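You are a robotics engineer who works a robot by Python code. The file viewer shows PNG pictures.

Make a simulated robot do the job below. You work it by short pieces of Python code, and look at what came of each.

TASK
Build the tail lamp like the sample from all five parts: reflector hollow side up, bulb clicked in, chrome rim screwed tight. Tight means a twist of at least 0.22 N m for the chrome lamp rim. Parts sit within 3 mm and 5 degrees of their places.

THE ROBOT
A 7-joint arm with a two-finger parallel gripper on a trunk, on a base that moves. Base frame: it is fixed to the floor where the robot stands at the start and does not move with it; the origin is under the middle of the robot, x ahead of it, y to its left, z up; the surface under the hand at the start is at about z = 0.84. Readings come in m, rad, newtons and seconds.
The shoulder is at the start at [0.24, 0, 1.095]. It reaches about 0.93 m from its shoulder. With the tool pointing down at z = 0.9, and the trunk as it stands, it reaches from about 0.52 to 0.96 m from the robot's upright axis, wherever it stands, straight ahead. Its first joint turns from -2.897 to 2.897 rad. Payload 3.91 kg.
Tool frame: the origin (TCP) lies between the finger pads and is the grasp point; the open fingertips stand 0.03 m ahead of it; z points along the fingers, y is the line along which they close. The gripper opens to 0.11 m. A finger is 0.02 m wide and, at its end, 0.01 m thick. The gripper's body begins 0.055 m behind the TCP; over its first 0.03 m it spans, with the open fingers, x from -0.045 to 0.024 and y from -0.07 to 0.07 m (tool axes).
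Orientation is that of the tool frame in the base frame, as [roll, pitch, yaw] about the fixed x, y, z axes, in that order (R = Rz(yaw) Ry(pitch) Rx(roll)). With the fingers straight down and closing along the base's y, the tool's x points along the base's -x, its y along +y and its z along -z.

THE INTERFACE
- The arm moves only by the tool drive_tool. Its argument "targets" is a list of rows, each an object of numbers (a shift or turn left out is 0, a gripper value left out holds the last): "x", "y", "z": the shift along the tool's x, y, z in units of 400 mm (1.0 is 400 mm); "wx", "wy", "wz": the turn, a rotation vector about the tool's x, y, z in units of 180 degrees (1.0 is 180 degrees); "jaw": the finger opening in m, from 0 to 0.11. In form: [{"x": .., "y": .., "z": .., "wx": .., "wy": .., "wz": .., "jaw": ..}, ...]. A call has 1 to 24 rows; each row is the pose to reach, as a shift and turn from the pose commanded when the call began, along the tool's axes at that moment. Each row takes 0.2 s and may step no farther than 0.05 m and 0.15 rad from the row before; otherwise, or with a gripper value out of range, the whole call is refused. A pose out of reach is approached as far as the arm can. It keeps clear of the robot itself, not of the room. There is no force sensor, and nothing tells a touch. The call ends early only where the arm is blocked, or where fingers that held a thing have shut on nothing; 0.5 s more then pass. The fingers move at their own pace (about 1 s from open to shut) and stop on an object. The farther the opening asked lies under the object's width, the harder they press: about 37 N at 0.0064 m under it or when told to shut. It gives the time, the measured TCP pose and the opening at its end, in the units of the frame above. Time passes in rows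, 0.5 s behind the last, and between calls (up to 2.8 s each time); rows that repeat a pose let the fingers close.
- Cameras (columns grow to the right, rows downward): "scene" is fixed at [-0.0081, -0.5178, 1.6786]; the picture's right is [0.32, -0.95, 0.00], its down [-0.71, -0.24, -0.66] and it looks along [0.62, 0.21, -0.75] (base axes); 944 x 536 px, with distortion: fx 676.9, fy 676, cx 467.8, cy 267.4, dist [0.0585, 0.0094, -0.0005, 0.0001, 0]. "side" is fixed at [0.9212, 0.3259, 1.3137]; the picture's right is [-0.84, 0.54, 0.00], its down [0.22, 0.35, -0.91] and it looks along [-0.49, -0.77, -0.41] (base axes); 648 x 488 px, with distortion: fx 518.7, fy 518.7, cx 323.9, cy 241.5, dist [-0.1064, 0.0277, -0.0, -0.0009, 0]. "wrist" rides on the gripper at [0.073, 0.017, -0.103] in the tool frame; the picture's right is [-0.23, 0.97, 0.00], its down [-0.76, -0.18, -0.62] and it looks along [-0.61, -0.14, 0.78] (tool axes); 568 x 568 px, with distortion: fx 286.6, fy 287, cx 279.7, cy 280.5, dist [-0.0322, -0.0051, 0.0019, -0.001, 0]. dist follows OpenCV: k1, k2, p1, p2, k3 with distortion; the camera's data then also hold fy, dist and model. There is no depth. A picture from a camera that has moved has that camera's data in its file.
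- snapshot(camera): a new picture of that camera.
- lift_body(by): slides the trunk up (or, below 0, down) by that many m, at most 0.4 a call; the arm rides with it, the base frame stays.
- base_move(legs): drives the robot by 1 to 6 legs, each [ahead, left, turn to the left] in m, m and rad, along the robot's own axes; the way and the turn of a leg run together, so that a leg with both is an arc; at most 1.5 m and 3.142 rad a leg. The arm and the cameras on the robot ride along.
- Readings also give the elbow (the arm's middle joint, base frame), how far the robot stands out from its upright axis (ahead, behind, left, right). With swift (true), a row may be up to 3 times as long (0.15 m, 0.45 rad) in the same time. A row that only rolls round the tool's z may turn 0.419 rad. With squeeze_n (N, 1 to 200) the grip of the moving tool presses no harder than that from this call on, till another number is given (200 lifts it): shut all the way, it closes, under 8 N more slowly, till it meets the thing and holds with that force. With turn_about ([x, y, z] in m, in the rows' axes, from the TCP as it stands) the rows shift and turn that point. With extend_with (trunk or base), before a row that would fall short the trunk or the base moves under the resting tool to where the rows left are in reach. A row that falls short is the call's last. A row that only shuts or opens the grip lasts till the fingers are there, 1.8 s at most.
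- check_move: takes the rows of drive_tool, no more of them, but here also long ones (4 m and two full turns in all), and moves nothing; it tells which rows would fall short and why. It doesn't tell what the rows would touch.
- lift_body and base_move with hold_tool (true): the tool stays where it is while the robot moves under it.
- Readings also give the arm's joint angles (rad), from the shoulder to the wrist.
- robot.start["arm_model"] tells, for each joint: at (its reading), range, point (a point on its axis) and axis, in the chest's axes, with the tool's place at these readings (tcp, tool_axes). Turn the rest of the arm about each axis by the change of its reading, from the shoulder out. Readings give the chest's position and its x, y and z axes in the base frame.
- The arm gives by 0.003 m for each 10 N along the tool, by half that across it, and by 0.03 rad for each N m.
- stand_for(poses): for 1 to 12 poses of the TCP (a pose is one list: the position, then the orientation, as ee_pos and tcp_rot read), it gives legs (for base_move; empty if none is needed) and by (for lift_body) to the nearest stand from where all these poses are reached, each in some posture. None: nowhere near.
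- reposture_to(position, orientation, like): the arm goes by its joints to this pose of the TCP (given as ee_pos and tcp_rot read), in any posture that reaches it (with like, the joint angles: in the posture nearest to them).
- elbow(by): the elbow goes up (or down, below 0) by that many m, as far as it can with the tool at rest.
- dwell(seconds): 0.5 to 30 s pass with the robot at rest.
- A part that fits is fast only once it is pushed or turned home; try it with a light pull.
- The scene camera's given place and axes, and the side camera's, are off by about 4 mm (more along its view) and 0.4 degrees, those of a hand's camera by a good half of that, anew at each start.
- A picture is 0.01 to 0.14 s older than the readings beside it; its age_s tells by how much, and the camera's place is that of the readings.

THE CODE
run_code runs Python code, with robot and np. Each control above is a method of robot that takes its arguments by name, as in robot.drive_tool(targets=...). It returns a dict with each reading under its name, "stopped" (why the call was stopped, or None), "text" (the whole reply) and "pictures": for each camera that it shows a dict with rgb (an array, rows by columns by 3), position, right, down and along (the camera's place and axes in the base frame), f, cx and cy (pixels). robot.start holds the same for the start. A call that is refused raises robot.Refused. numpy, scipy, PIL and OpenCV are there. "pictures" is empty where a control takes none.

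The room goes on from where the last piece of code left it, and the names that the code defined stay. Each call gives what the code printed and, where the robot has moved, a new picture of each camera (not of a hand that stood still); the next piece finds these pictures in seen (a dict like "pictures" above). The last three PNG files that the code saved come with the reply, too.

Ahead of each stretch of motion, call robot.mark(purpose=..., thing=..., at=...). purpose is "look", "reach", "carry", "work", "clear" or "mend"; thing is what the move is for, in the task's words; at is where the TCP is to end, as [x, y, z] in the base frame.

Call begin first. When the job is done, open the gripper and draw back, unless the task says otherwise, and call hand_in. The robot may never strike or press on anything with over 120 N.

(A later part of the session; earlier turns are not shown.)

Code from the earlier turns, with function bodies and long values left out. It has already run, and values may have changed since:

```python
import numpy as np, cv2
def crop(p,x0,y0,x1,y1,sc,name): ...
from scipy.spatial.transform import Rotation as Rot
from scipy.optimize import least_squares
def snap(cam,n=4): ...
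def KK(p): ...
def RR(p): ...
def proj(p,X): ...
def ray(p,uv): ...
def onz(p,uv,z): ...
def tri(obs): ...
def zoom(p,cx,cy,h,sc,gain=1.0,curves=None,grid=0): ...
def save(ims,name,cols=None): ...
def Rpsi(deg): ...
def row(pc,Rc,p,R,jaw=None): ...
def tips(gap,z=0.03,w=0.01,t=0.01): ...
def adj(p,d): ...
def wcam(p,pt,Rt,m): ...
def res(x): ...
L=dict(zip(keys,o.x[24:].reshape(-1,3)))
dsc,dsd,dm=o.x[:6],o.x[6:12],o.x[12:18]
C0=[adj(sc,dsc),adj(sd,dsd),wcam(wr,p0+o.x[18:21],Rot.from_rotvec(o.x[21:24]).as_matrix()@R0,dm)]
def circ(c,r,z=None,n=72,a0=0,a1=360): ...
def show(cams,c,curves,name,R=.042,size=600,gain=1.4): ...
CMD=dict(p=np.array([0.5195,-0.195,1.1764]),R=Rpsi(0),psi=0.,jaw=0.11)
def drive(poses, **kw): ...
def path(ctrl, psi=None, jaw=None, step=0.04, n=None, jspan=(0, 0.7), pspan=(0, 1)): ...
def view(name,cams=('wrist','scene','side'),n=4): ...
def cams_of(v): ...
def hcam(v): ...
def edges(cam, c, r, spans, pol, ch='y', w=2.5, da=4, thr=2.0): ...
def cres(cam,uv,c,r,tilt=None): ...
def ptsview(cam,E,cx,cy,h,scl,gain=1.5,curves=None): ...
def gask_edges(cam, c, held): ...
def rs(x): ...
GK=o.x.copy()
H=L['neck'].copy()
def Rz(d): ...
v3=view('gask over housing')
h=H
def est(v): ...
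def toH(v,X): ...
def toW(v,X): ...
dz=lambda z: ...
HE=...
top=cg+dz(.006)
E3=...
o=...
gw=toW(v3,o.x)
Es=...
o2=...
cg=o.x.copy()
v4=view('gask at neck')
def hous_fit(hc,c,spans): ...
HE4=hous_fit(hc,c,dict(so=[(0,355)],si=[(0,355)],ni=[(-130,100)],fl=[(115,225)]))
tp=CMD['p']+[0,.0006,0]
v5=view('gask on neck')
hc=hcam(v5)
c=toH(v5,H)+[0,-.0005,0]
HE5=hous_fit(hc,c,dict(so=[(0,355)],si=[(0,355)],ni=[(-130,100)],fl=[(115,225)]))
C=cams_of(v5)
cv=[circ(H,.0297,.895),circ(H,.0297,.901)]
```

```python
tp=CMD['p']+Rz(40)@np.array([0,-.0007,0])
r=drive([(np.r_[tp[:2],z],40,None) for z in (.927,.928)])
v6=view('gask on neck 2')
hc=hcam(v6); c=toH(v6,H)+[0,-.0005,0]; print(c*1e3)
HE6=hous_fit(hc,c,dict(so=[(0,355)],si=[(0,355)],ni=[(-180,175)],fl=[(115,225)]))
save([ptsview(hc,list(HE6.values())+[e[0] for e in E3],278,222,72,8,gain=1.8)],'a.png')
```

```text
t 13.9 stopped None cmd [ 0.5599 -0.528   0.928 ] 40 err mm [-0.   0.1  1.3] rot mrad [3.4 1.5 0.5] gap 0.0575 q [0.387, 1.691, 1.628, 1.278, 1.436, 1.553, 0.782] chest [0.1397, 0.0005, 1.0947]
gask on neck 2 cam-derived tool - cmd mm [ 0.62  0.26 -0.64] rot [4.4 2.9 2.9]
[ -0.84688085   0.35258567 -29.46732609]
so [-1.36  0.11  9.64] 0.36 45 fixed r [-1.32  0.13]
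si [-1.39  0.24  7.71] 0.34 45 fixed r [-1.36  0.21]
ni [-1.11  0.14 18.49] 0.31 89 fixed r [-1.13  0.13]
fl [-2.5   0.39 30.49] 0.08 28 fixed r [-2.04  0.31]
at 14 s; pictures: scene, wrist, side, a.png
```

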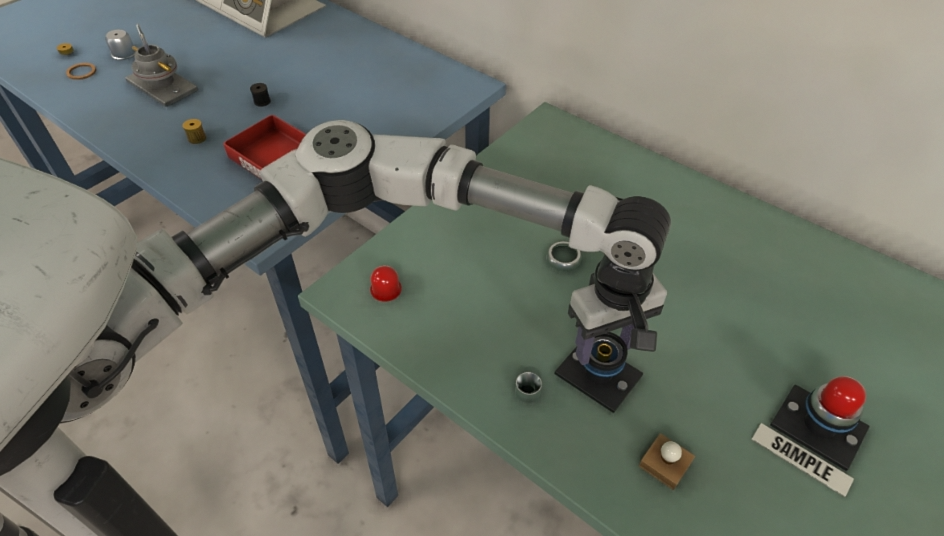

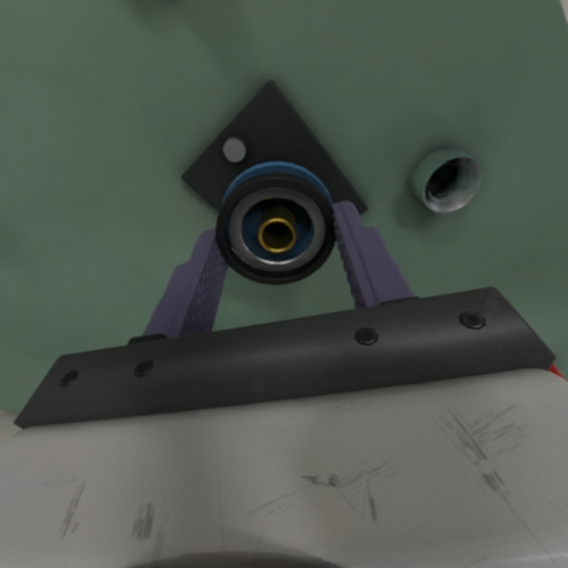

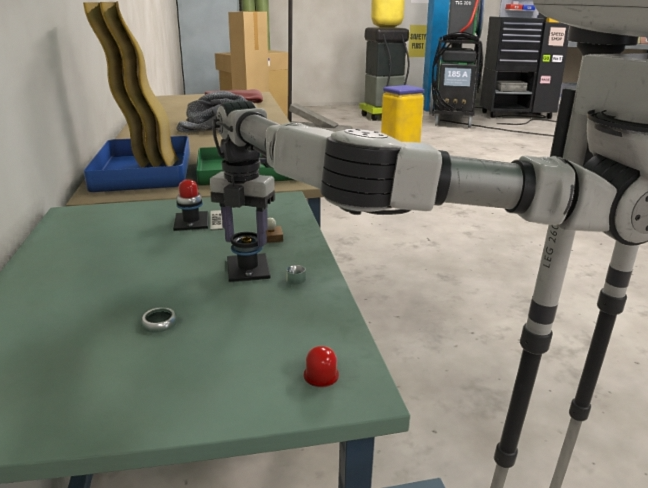

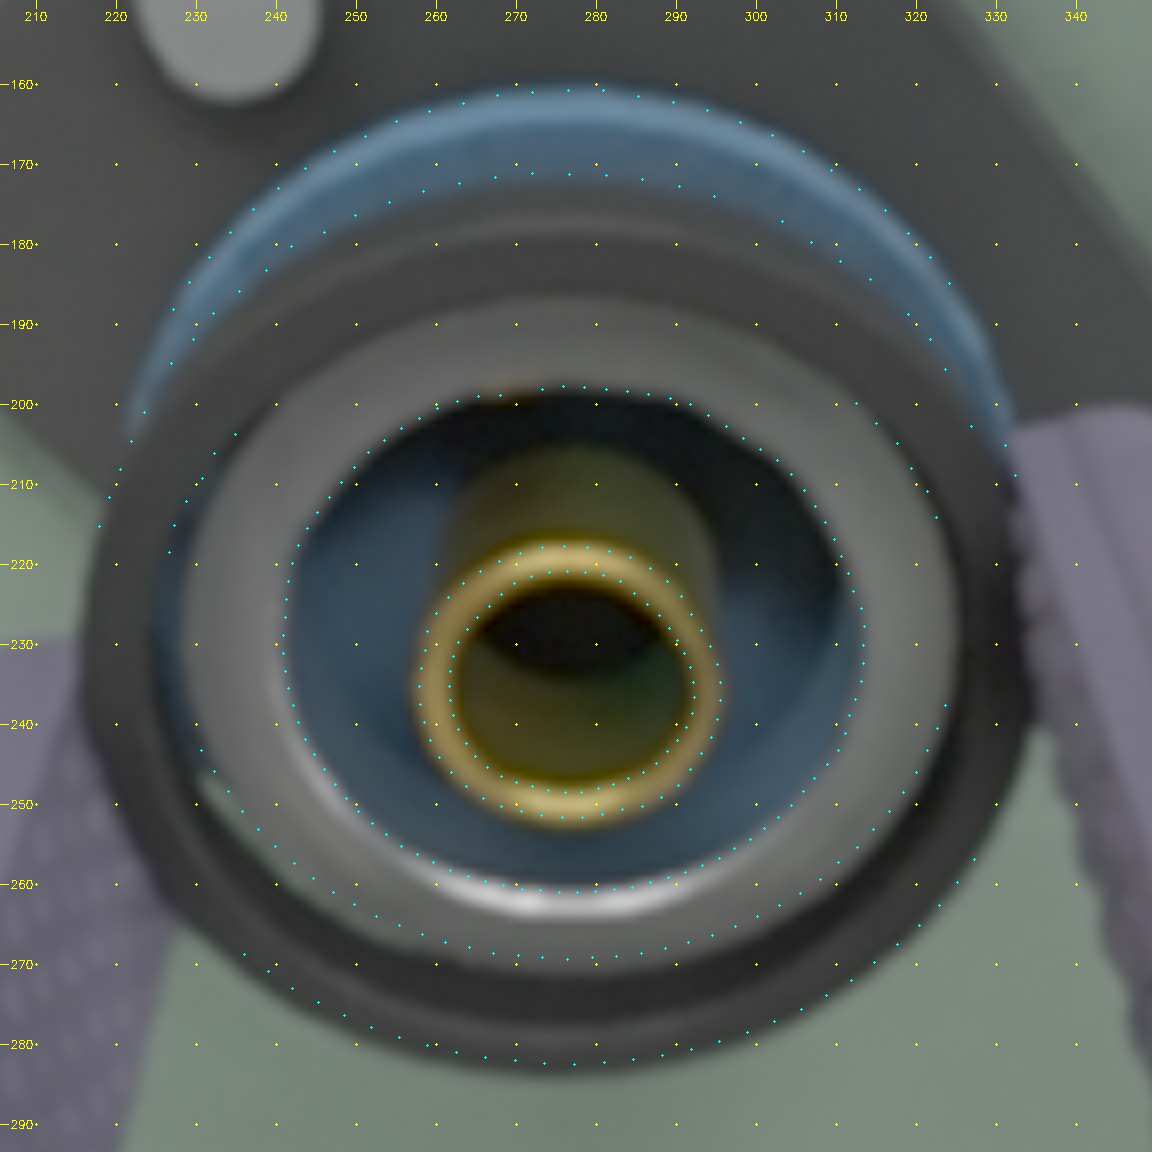

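```python
top=cg+dz(.006)
E6=[(edges(hc,cg,.0298,[(110,235)],1,'b'),0,0),(edges(hc,top,.0298,[(-60,55)],1),0,1),(edges(hc,cg,.0252,[(-70,60)],-1,w=3),1,0),(edges(hc,top,.0252,[(115,205)],-1),1,1)]
def rs(x):
    ax=Rot.from_rotvec([x[3],x[4],0]).apply([0,0,1]); return np.concatenate([cres(hc,e,x[:3]+ax*j*GK[8],GK[6+i],x[3:5]) for e,i,j in E6])
o=least_squares(rs,np.r_[cg,0,0],x_scale=[.001]*3+[.03]*2,loss='soft_l1',f_scale=.3);print('gask',(o.x*1e3).round(2),o.fun.std())
e=edges(hc,np.array([-.0012,.00014,c[2]]),.0248,[(-135,-75)],-1,'r',thr=1)
print('neck r',least_squares(lambda x:cres(hc,e,[-.0012,.00014,c[2]],x[0]),[.025],x_scale=.001).x)
```

```text
gask [ -1.71  -0.19 -29.07 -40.6  -13.14] 0.37163444827622594
neck r [0.02466978]
at 14 s; pictures: none, as the robot has not moved
```

```python
tp=CMD['p']+Rz(40)@np.array([.0002,.0001,0])
r=drive([(np.r_[tp[:2],z],40,None) for z in (.927,.925,.9225,.920,.9185)])
v7=view('gask down')
hc=hcam(v7); c=toH(v7,H)+[-.0005,-.0003,0]; print(c*1e3)
HE7=hous_fit(hc,c,dict(so=[(0,355)],si=[(0,355)],ni=[(-180,175)],no=[(-180,175)]))
save([ptsview(hc,list(HE7.values())+[e[0] for e in E6],278,225,72,8,gain=1.8)],'a.png')
C=cams_of(v7);cv=[circ(H,.0297,.887),circ(H,.0297,.893)]
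show(C[:2],[h[0],h[1],.895],cv,'b.png',R=.05,size=800)
```

```text
t 15.2 stopped None cmd [ 0.56   -0.5278  0.9185] 40 err mm [-0.6 -0.8  1.2] rot mrad [-2.6 -0.9  2.5] gap 0.0573 q [0.384, 1.682, 1.635, 1.288, 1.447, 1.539, 0.773] chest [0.1398, 0.0006, 1.0949]
gask down cam-derived tool - cmd mm [0.35 0.01 2.09] rot [ 1.2 -0.7  1.4]
[ -0.82795185   0.76784724 -21.27582018]
so [-1.84  0.04  9.62] 0.28 45 fixed r [-1.79 -0.  ]
si [-1.96  0.14  7.74] 0.41 45 fixed r [-1.9   0.08]
ni [-1.53  0.02 18.34] 0.25 89 fixed r [-1.55  0.02]
no [-1.46 -0.08 24.99] 0.32 89 fixed r [-1.37 -0.12]
at 15 s; pictures: scene, wrist, side, a.png, b.png
```

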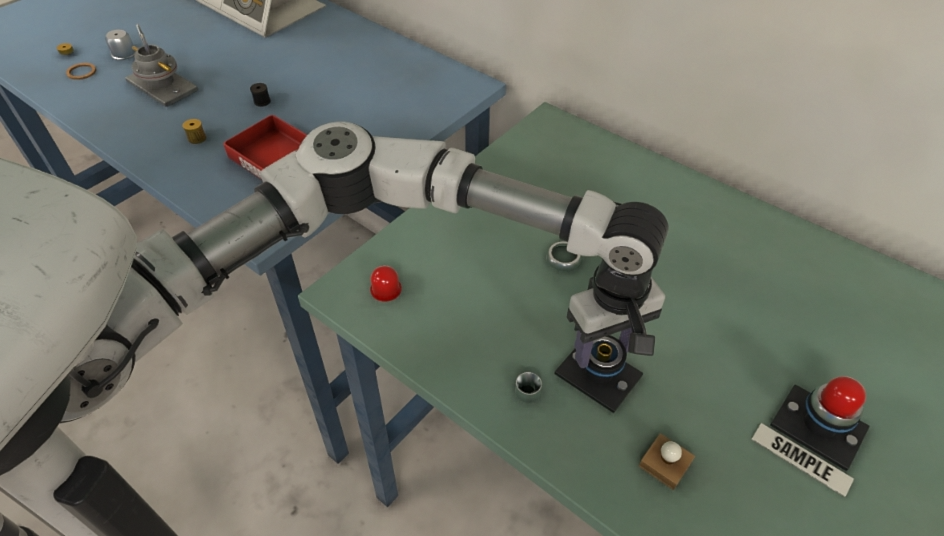

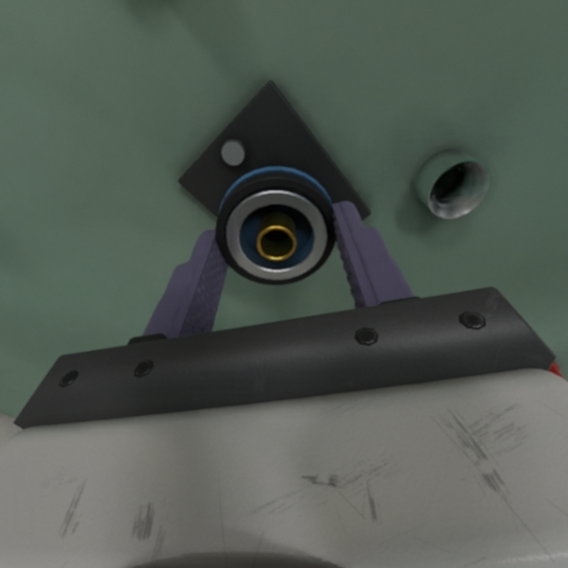

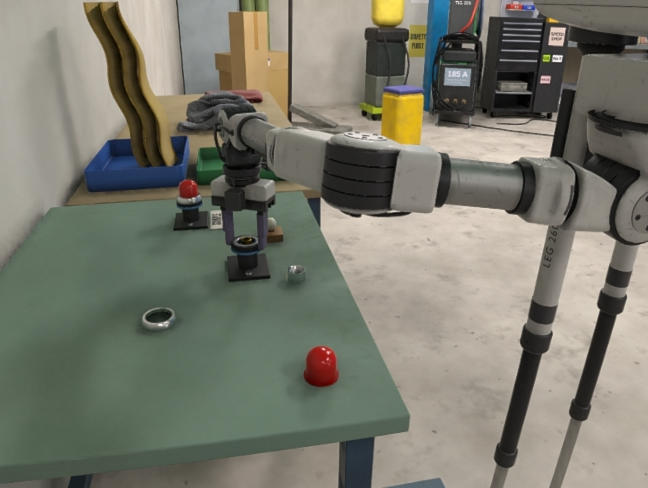

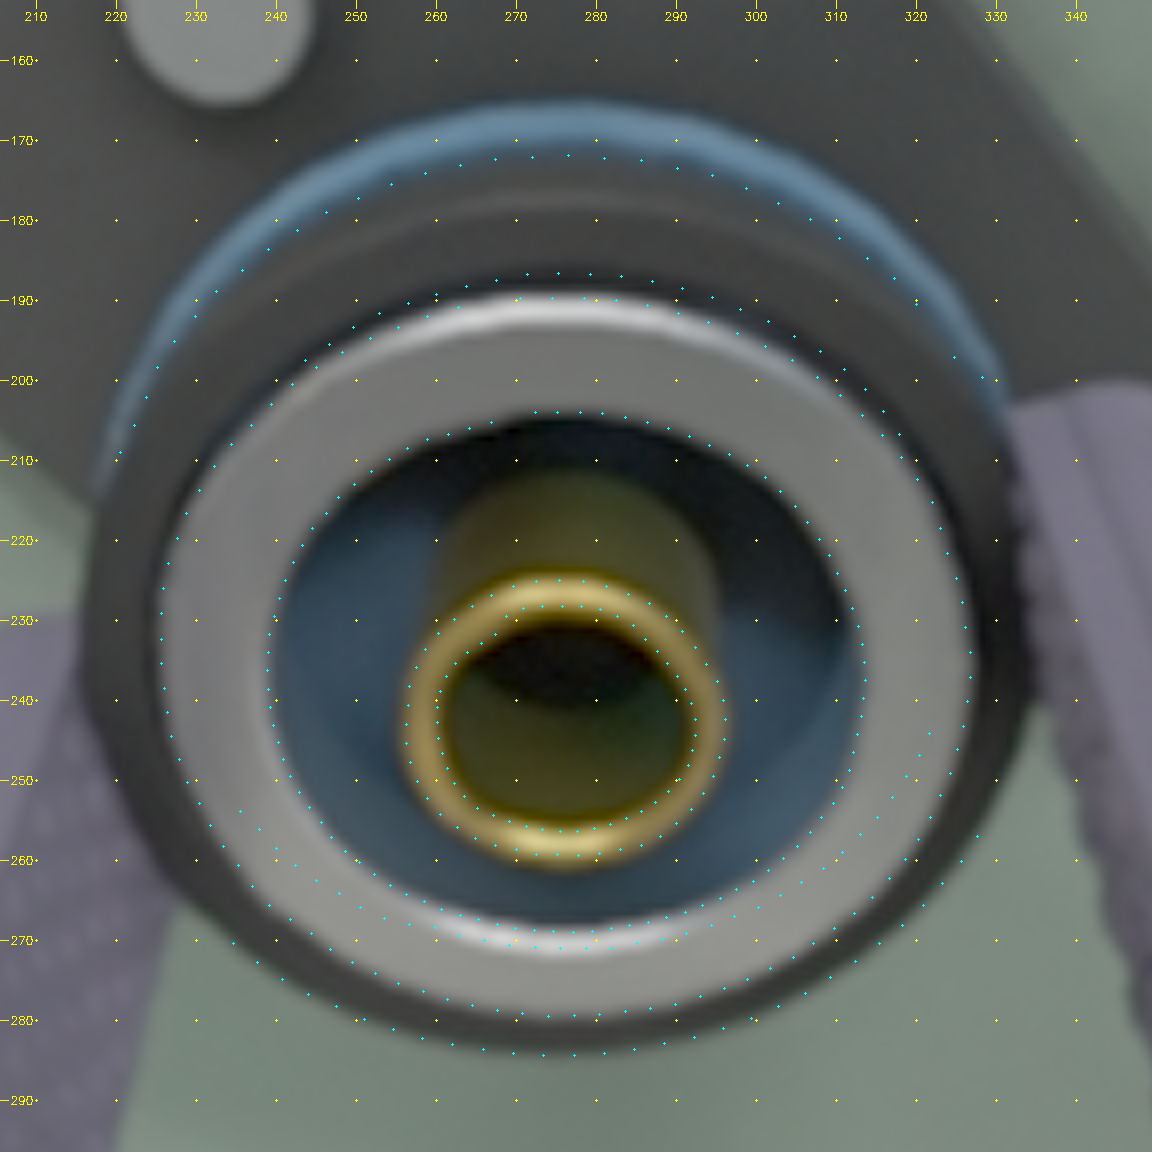

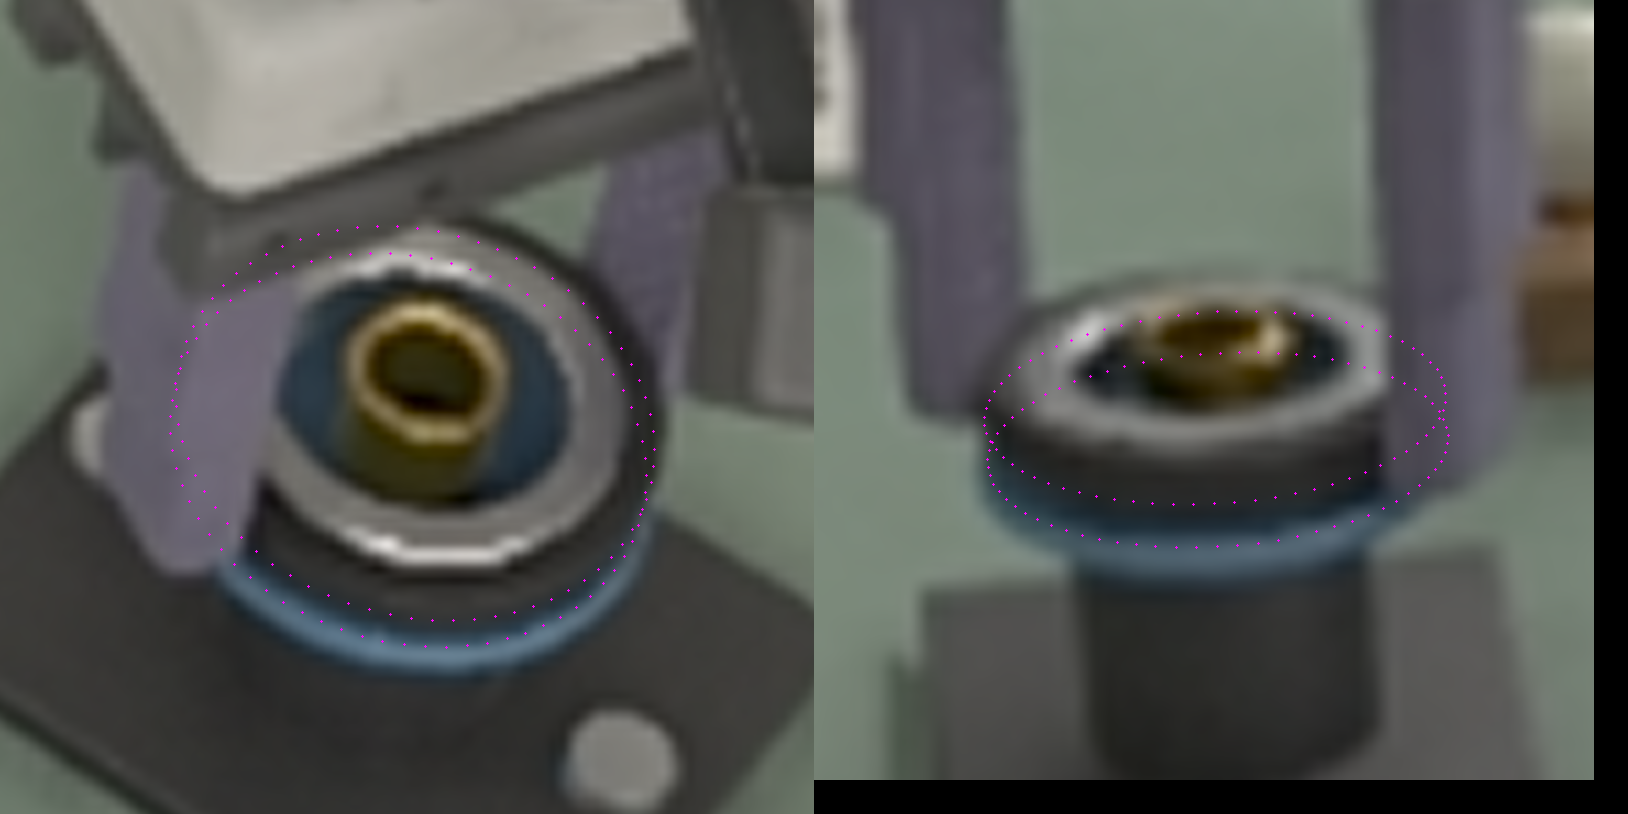

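```python
# sample axis from its blue flange, the housing's likewise
def flfit(c,sp0,sp1):
    c=np.array(c)
    for w in(2.5,1.5):
        e0=edges(C0[0],c,.0309,sp0,-1,'blue',w=w,da=6,thr=1);e1=edges(C0[1],c,.0309,sp1,-1,'blue',w=w,da=6,thr=1)
        o=least_squares(lambda x:np.r_[cres(C0[0],e0,x,.0309),cres(C0[1],e1,x,.0309)],c,x_scale=.001);c=o.x
    print(c.round(4),o.fun.std());return c
hf=flfit([H[0],H[1],.886],[(85,275)],[(-20,155)])
sa=(L['sA']+L['sD'])/2; d=L['sA']-L['sD']; d/=np.linalg.norm(d); sa=sa+.0395*np.array([-d[1],d[0],0])
SF=flfit([sa[0],sa[1],.886],[(65,235)],[(-10,160)])
cv=[circ(SF,.0309),circ(SF,.0295,.889),circ(SF,.029,.895),circ(SF,.022,.9065)]
show(C0[:2],SF+dz(.02),cv,'a.png',R=.045,size=850)
# reflector
RF=L['refl']
cv=[circ(RF,.0178),circ(RF,.0178,.84)]
def wc(v): return wcam(v['wrist'],*est(v),dm)
show([wc(v3),wc(v7),C0[1]],RF-dz(.01),cv,'b.png',R=.032,size=620)
```

```text
[ 0.559  -0.5279  0.8833] 0.12947782323613463
[ 0.5735 -0.8223  0.8825] 0.20944115650458195
at 15 s; pictures: a.png, b.png
```

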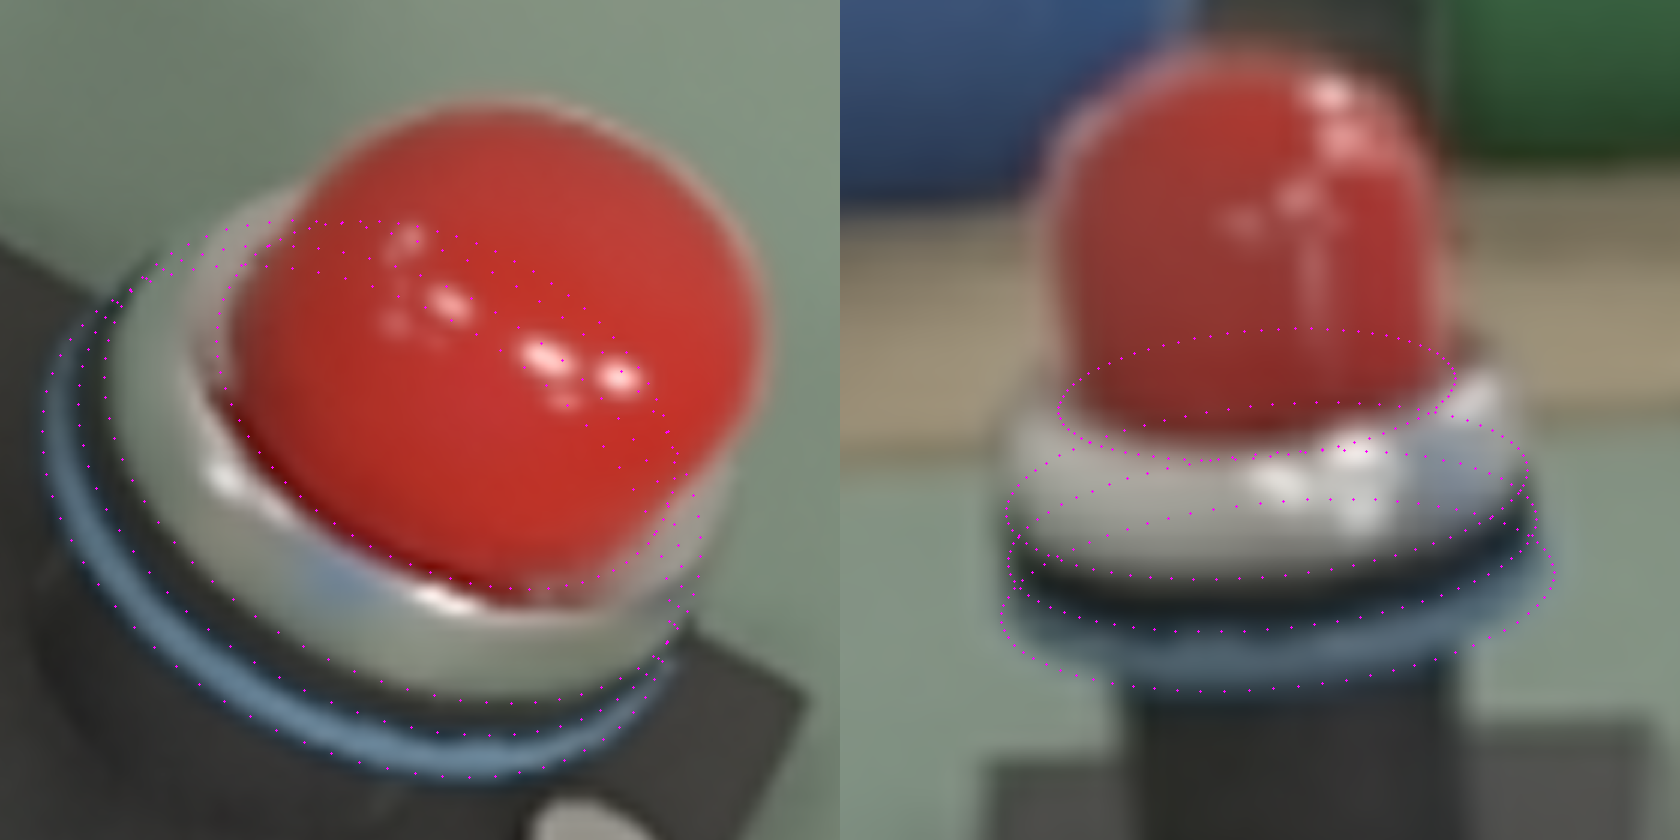

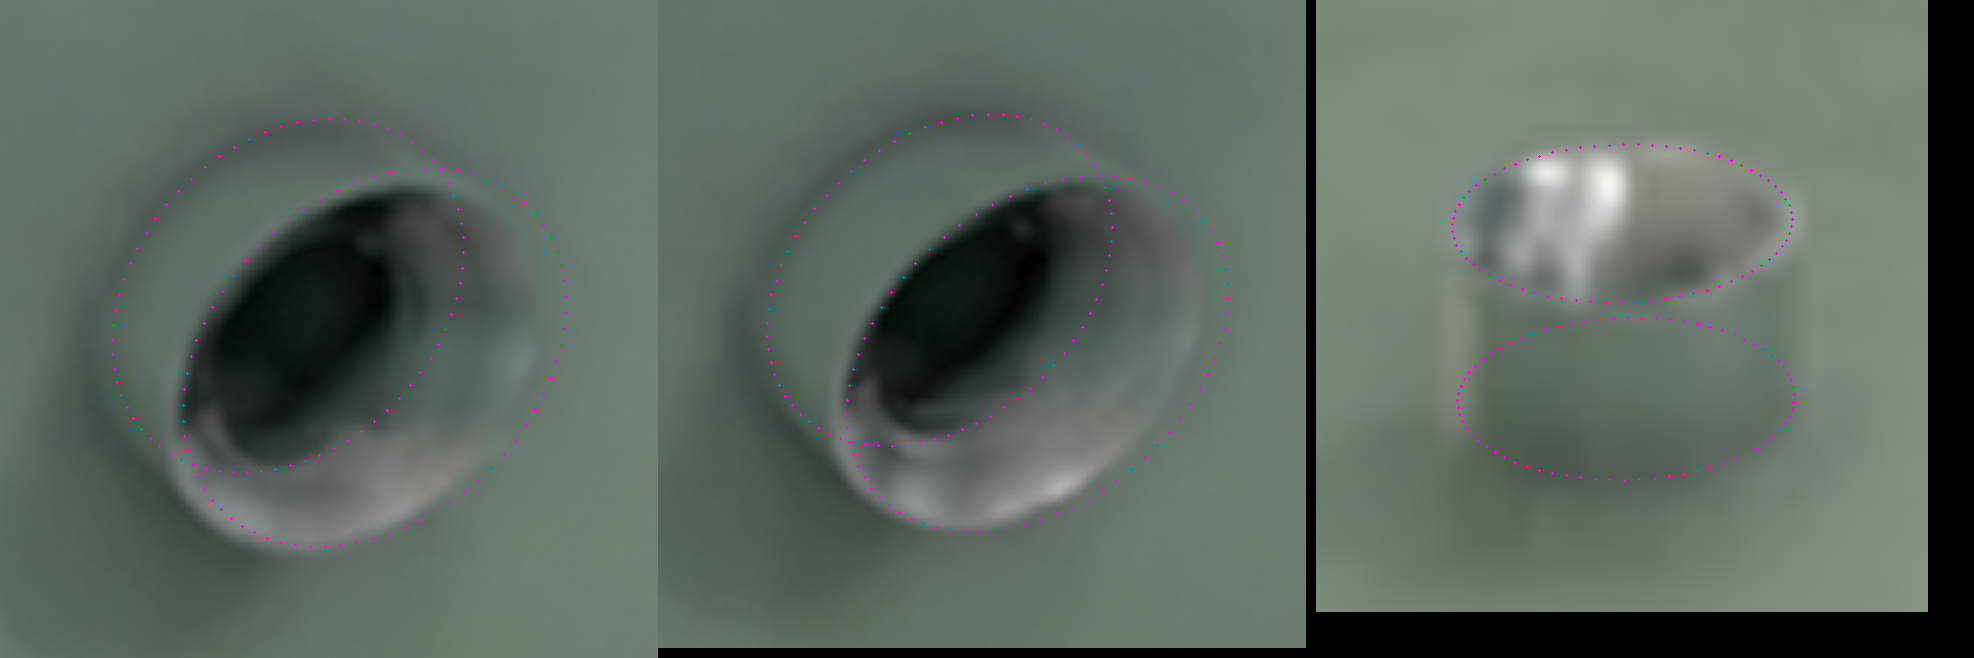

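```python
c7=np.array([-.0016,0,c[2]])
for d in (.008,.010,.012,.014,.016): print(d,proj(hc,circ(c7-dz(d),.0099))[:,1].min().round(1),proj(hc,circ(c7-dz(d),.0074))[:,1].max().round(1),proj(hc,circ(c7-dz(d),.0182))[:,1].max().round(1))
RF=np.array([.5012,-.4392,.861])
robot.mark(purpose='clear',thing='gasket (black sealing ring)',at=[float(CMD['p'][0]),float(CMD['p'][1]),0.96])
p=CMD['p'].copy()
r=drive([(p,40,.068)])
robot.mark(purpose='reach',thing='reflector',at=[float(RF[0]),float(RF[1]),0.884])
tp=np.array([RF[0]-.0005,RF[1],.905])
r=drive(path([(p[0],p[1],1.0),(tp[0],tp[1],.99),tp],step=.03))
v8=view('refl hover')
C=[adj(v8['scene'],dsc),adj(v8['side'],dsd),wc(v8)]
show(C,RF-dz(.01),[circ(RF,.0178),circ(RF,.0178,.84)],'a.png',R=.035)
show(C[:2],[h[0],h[1],.895],[circ(H,.0297,.8895),circ(H,.0297,.8955)],'b.png',R=.05,size=800)
```

```text
0.008 213.3 243.6 260.4
0.01 211.6 241.6 258.4
0.012 209.9 239.7 256.4
0.014 208.2 237.8 254.4
0.016 206.5 236.0 252.5
t 16.0 stopped None cmd [ 0.56   -0.5278  0.9185] 40 err mm [-2.  -1.5  1.6] rot mrad [-2.6 -0.9  2.5] gap 0.0673 q [0.384, 1.681, 1.637, 1.29, 1.449, 1.538, 0.771] chest [0.1397, 0.0004, 1.0948]
t 18.5 stopped None cmd [ 0.5007 -0.4392  0.905 ] 40.0 err mm [ 0.4 -0.6 -0.3] rot mrad [-2.9 -3.7  2.5] gap 0.0673 q [0.155, 1.698, 1.635, 1.766, 1.461, 1.484, 0.527] chest [0.1397, 0.0004, 1.0949]
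refl hover cam-derived tool - cmd mm [ 0.72 -0.69 -0.08] rot [ 0.2 -1.6  2.8]
at 18 s; pictures: scene, wrist, side, a.png, b.png
```

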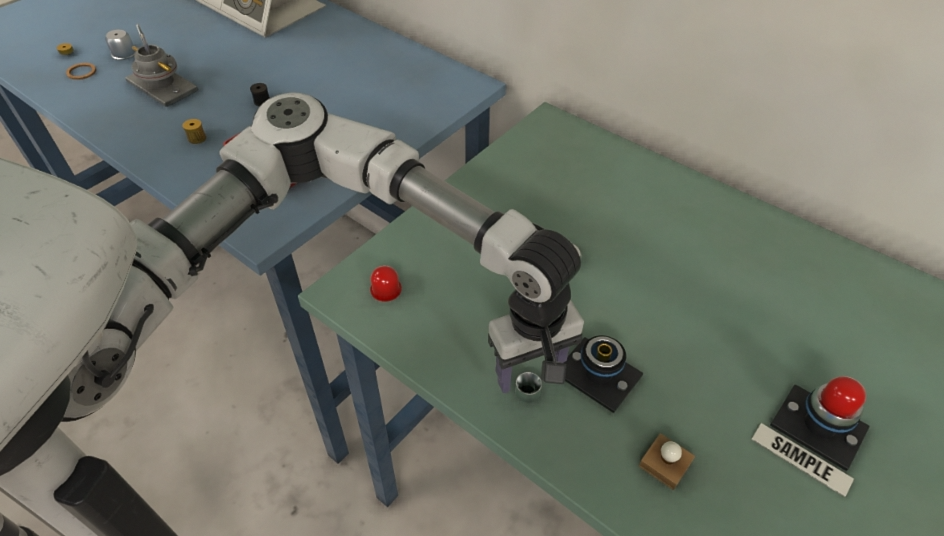

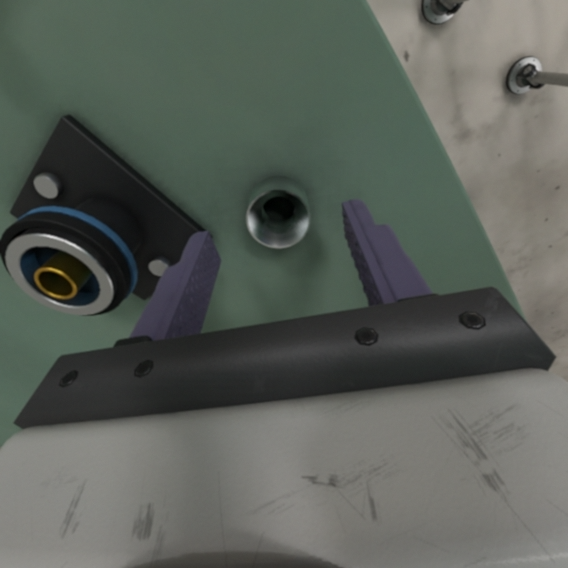

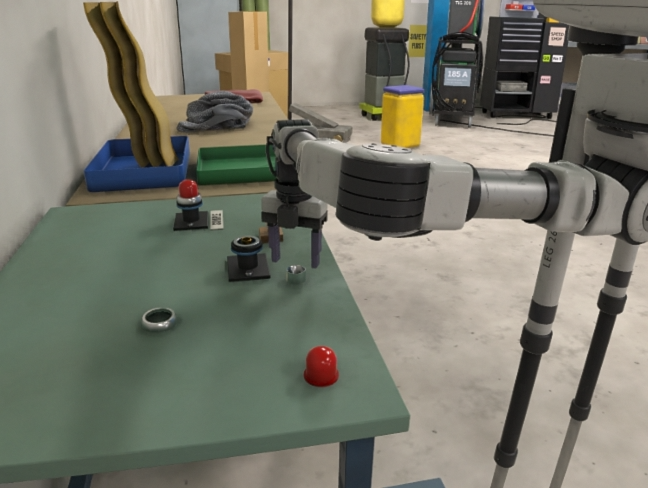

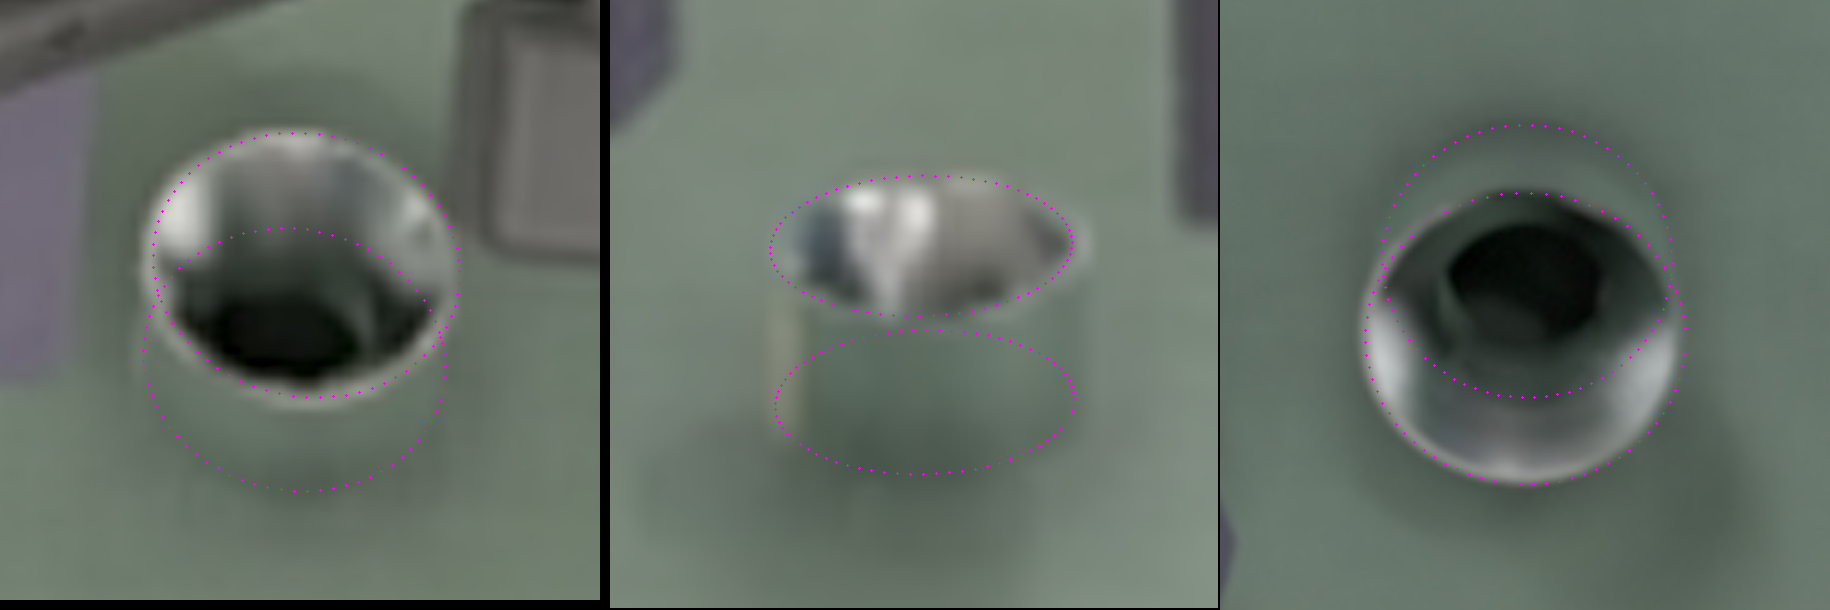

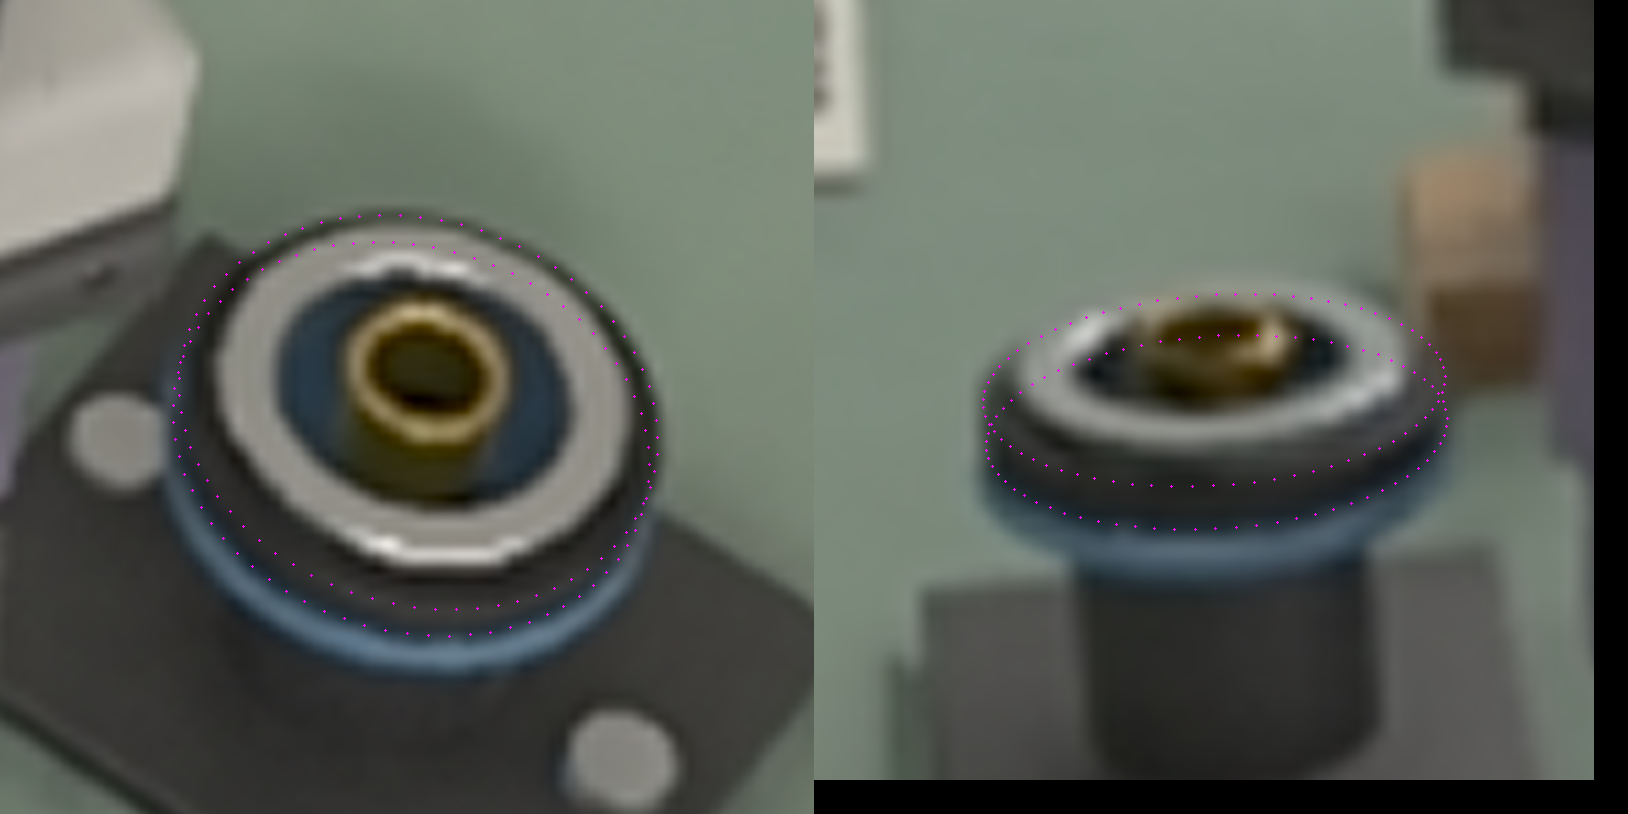

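```python
hc=hcam(v8); c=toH(v8,RF)
def refl_fit(hc,c,spo,spi):
    c=c.copy()
    for w in(3,2):
        eo=edges(hc,c,.0178,spo,-1,'r',w=w,thr=1.5); ei=edges(hc,c,.0168,spi,1,'y',w=w)
        o=least_squares(lambda x:np.r_[cres(hc,eo,[x[0],x[1],c[2]],x[2]),cres(hc,ei,[x[0],x[1],c[2]],x[3])],[c[0],c[1],.0178,.0168],x_scale=.001,loss='soft_l1',f_scale=.3);c[:2]=o.x[:2]
    print((o.x*1e3).round(2),c[2],o.fun.std()); return c,eo,ei
c,eo,ei=refl_fit(hc,c,[(-115,80)],[(115,225)])
gp=CMD['p']+Rz(40)@np.array([c[0],c[1],0]); gp[2]=.8822; print(gp)
assert np.linalg.norm(c[:2])<.003
r=drive(path([gp],n=4,jaw=.05)+[(gp,40,0.0)],squeeze_n=16)
v9=view('refl grip')
hc=hcam(v9); c=np.array([0,0,toH(v9,RF)[2]])
cR,eo,ei=refl_fit(hc,c,[(-60,55)],[(120,220)])
save([ptsview(hc,[eo,ei],278,228,60,9,curves=[circ(cR-dz(.0205),.0178)])],'a.png')
```

```text
[ 0.62 -0.01 17.19 17.45] -0.04380711140213831 0.3369377397893196
[ 0.50117975 -0.43881115  0.8822    ]
t 20.8 stopped None cmd [ 0.5012 -0.4388  0.8822] 40 err mm [-0.8  0.3 -0.4] rot mrad [-0.8 -4.6  1.5] gap 0.0346 q [0.157, 1.67, 1.67, 1.768, 1.494, 1.456, 0.524] chest [0.1397, 0.0004, 1.0949]
refl grip cam-derived tool - cmd mm [ 0.32 -0.07  0.14] rot [ 2.6 -2.2  2.2]
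[-1.1  -0.03 17.96 16.75] -0.021067855691017896 0.35907520672578713
at 21 s; pictures: scene, wrist, side, a.png
```

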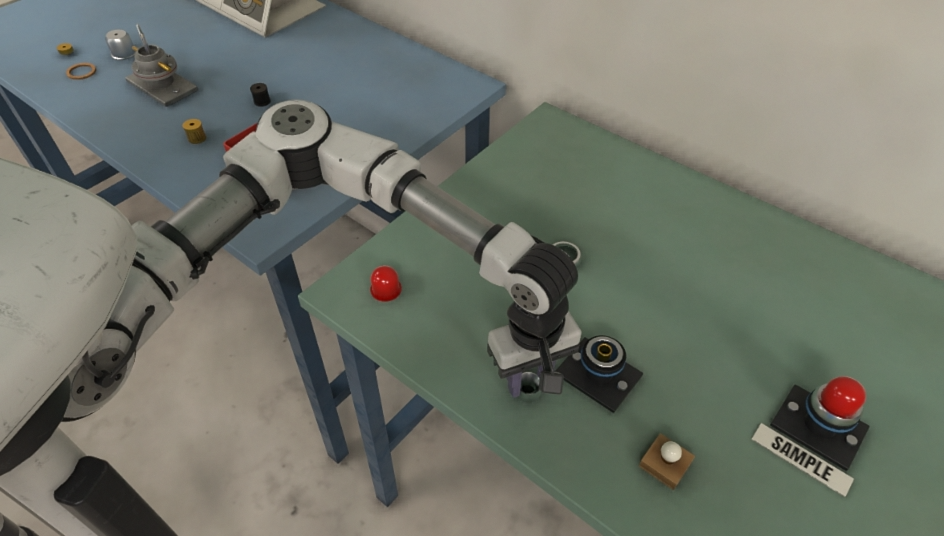

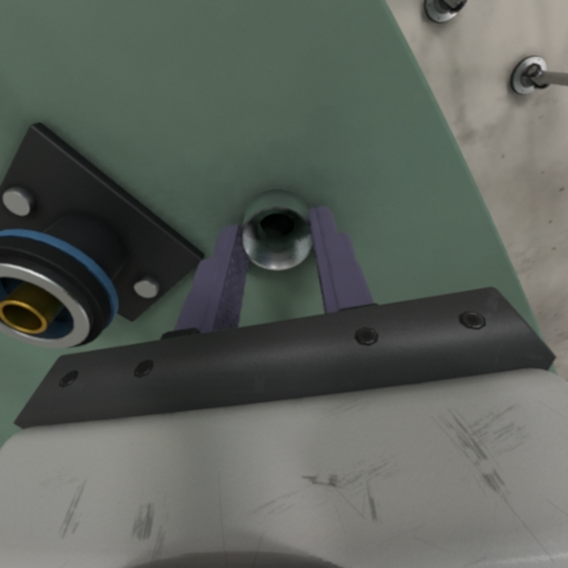

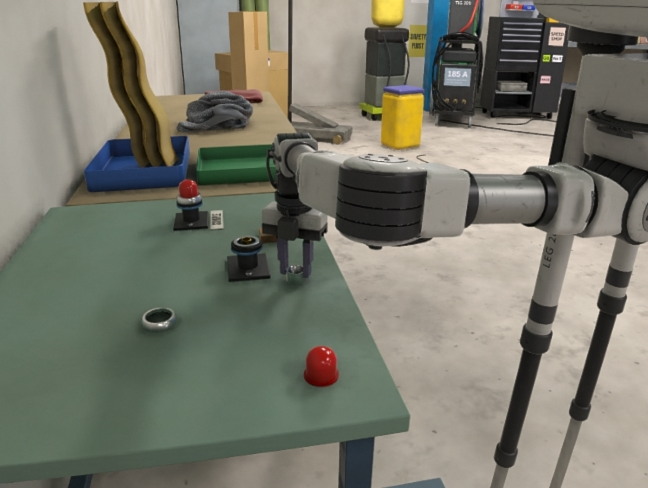

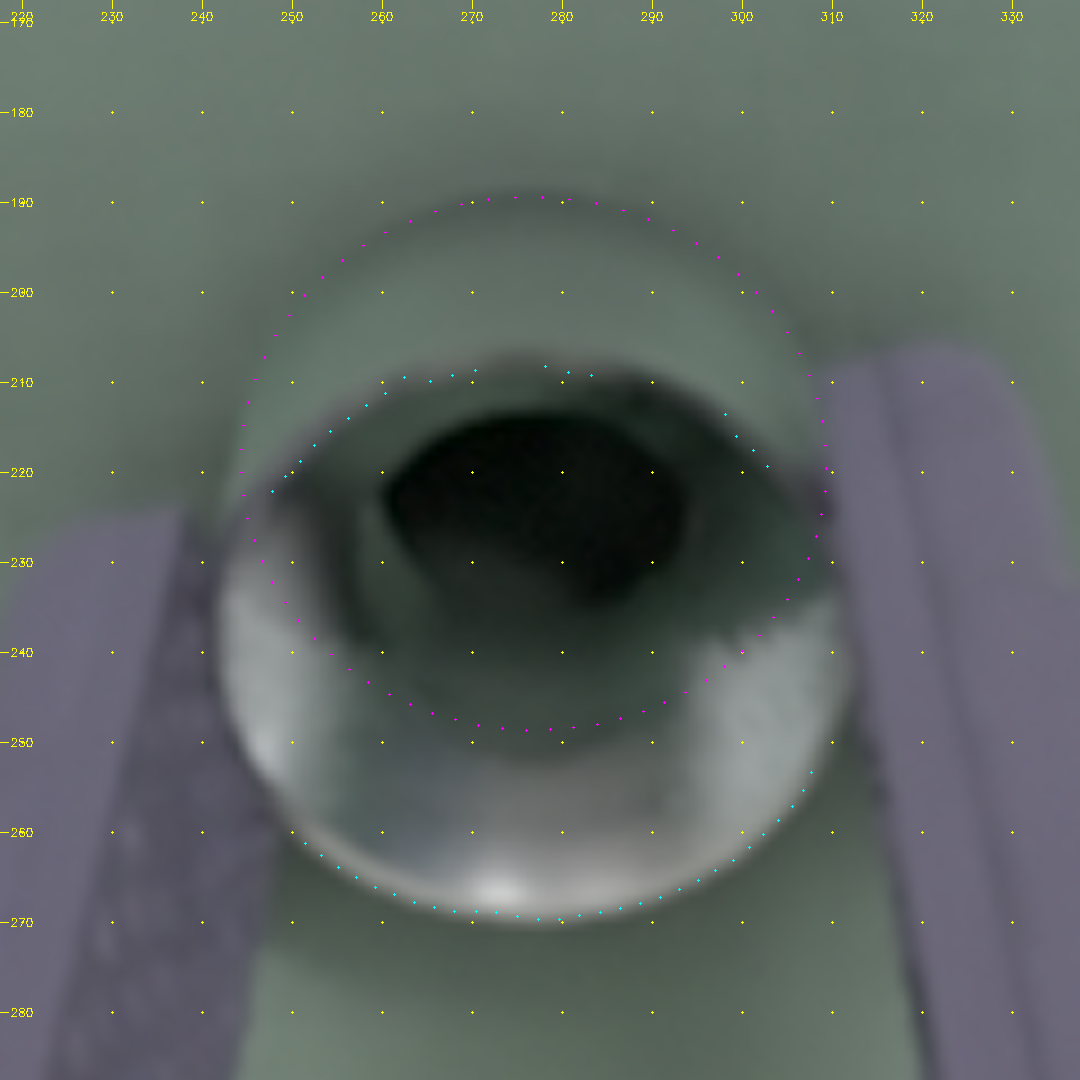

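```python
Hs=[toW(v,np.array([x,y,toH(v,H)[2]*1e3])/1e3) for v,x,y in((v3,-3.55,-1.1),(v4,-1.2,.38),(v5,-1.9,-.72),(v6,-1.12,.14),(v7,-1.53,0))]
print(np.array(Hs).round(4)); HR=np.mean(Hs,0); print(HR)
tp=HR-Rz(40)@np.array([cR[0],cR[1],0]); tp[2]=.953
p=CMD['p'].copy()
robot.mark(purpose='carry',thing='reflector',at=[float(tp[0]),float(tp[1]),0.931])
r=drive(path([(p[0],p[1],1.0),(tp[0],tp[1],1.01),tp],step=.03))
v10=view('refl over housing')
hc=hcam(v10); c=toH(v10,HR); print(c*1e3)
save([ptsview(hc,[eo,ei],278,215,75,8,gain=1.7,curves=[circ(cR-dz(.0205),.0178),circ(c,.025),circ(c-dz(.012),.0309)])],'a.png')
C=cams_of(v10); w_=toW(v10,cR)
show(C[:2],[h[0],h[1],.91],[circ(H,.0178,w_[2]),circ(H,.0178,w_[2]-.0205)],'b.png',R=.05,size=800)
```

```text
[[ 0.5597 -0.5287  0.8989]
 [ 0.5598 -0.5279  0.8989]
 [ 0.5586 -0.529   0.8989]
 [ 0.5592 -0.5283  0.8989]
 [ 0.5587 -0.5292  0.8989]]
[ 0.55921563 -0.52861337  0.89886697]
t 23.3 stopped None cmd [ 0.56   -0.5279  0.953 ] 40.0 err mm [-1.1  0.2  1.7] rot mrad [-0.8 -4.6  1.5] gap 0.0346 q [0.386, 1.73, 1.611, 1.276, 1.408, 1.58, 0.782] chest [0.1397, 0.0004, 1.0949]
refl over housing cam-derived tool - cmd mm [ 0.82 -0.2   0.98] rot [ 2.1 -1.6  1.5]
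[ -1.12781118  -0.03972195 -55.46917088]
at 23 s; pictures: scene, wrist, side, a.png, b.png
```

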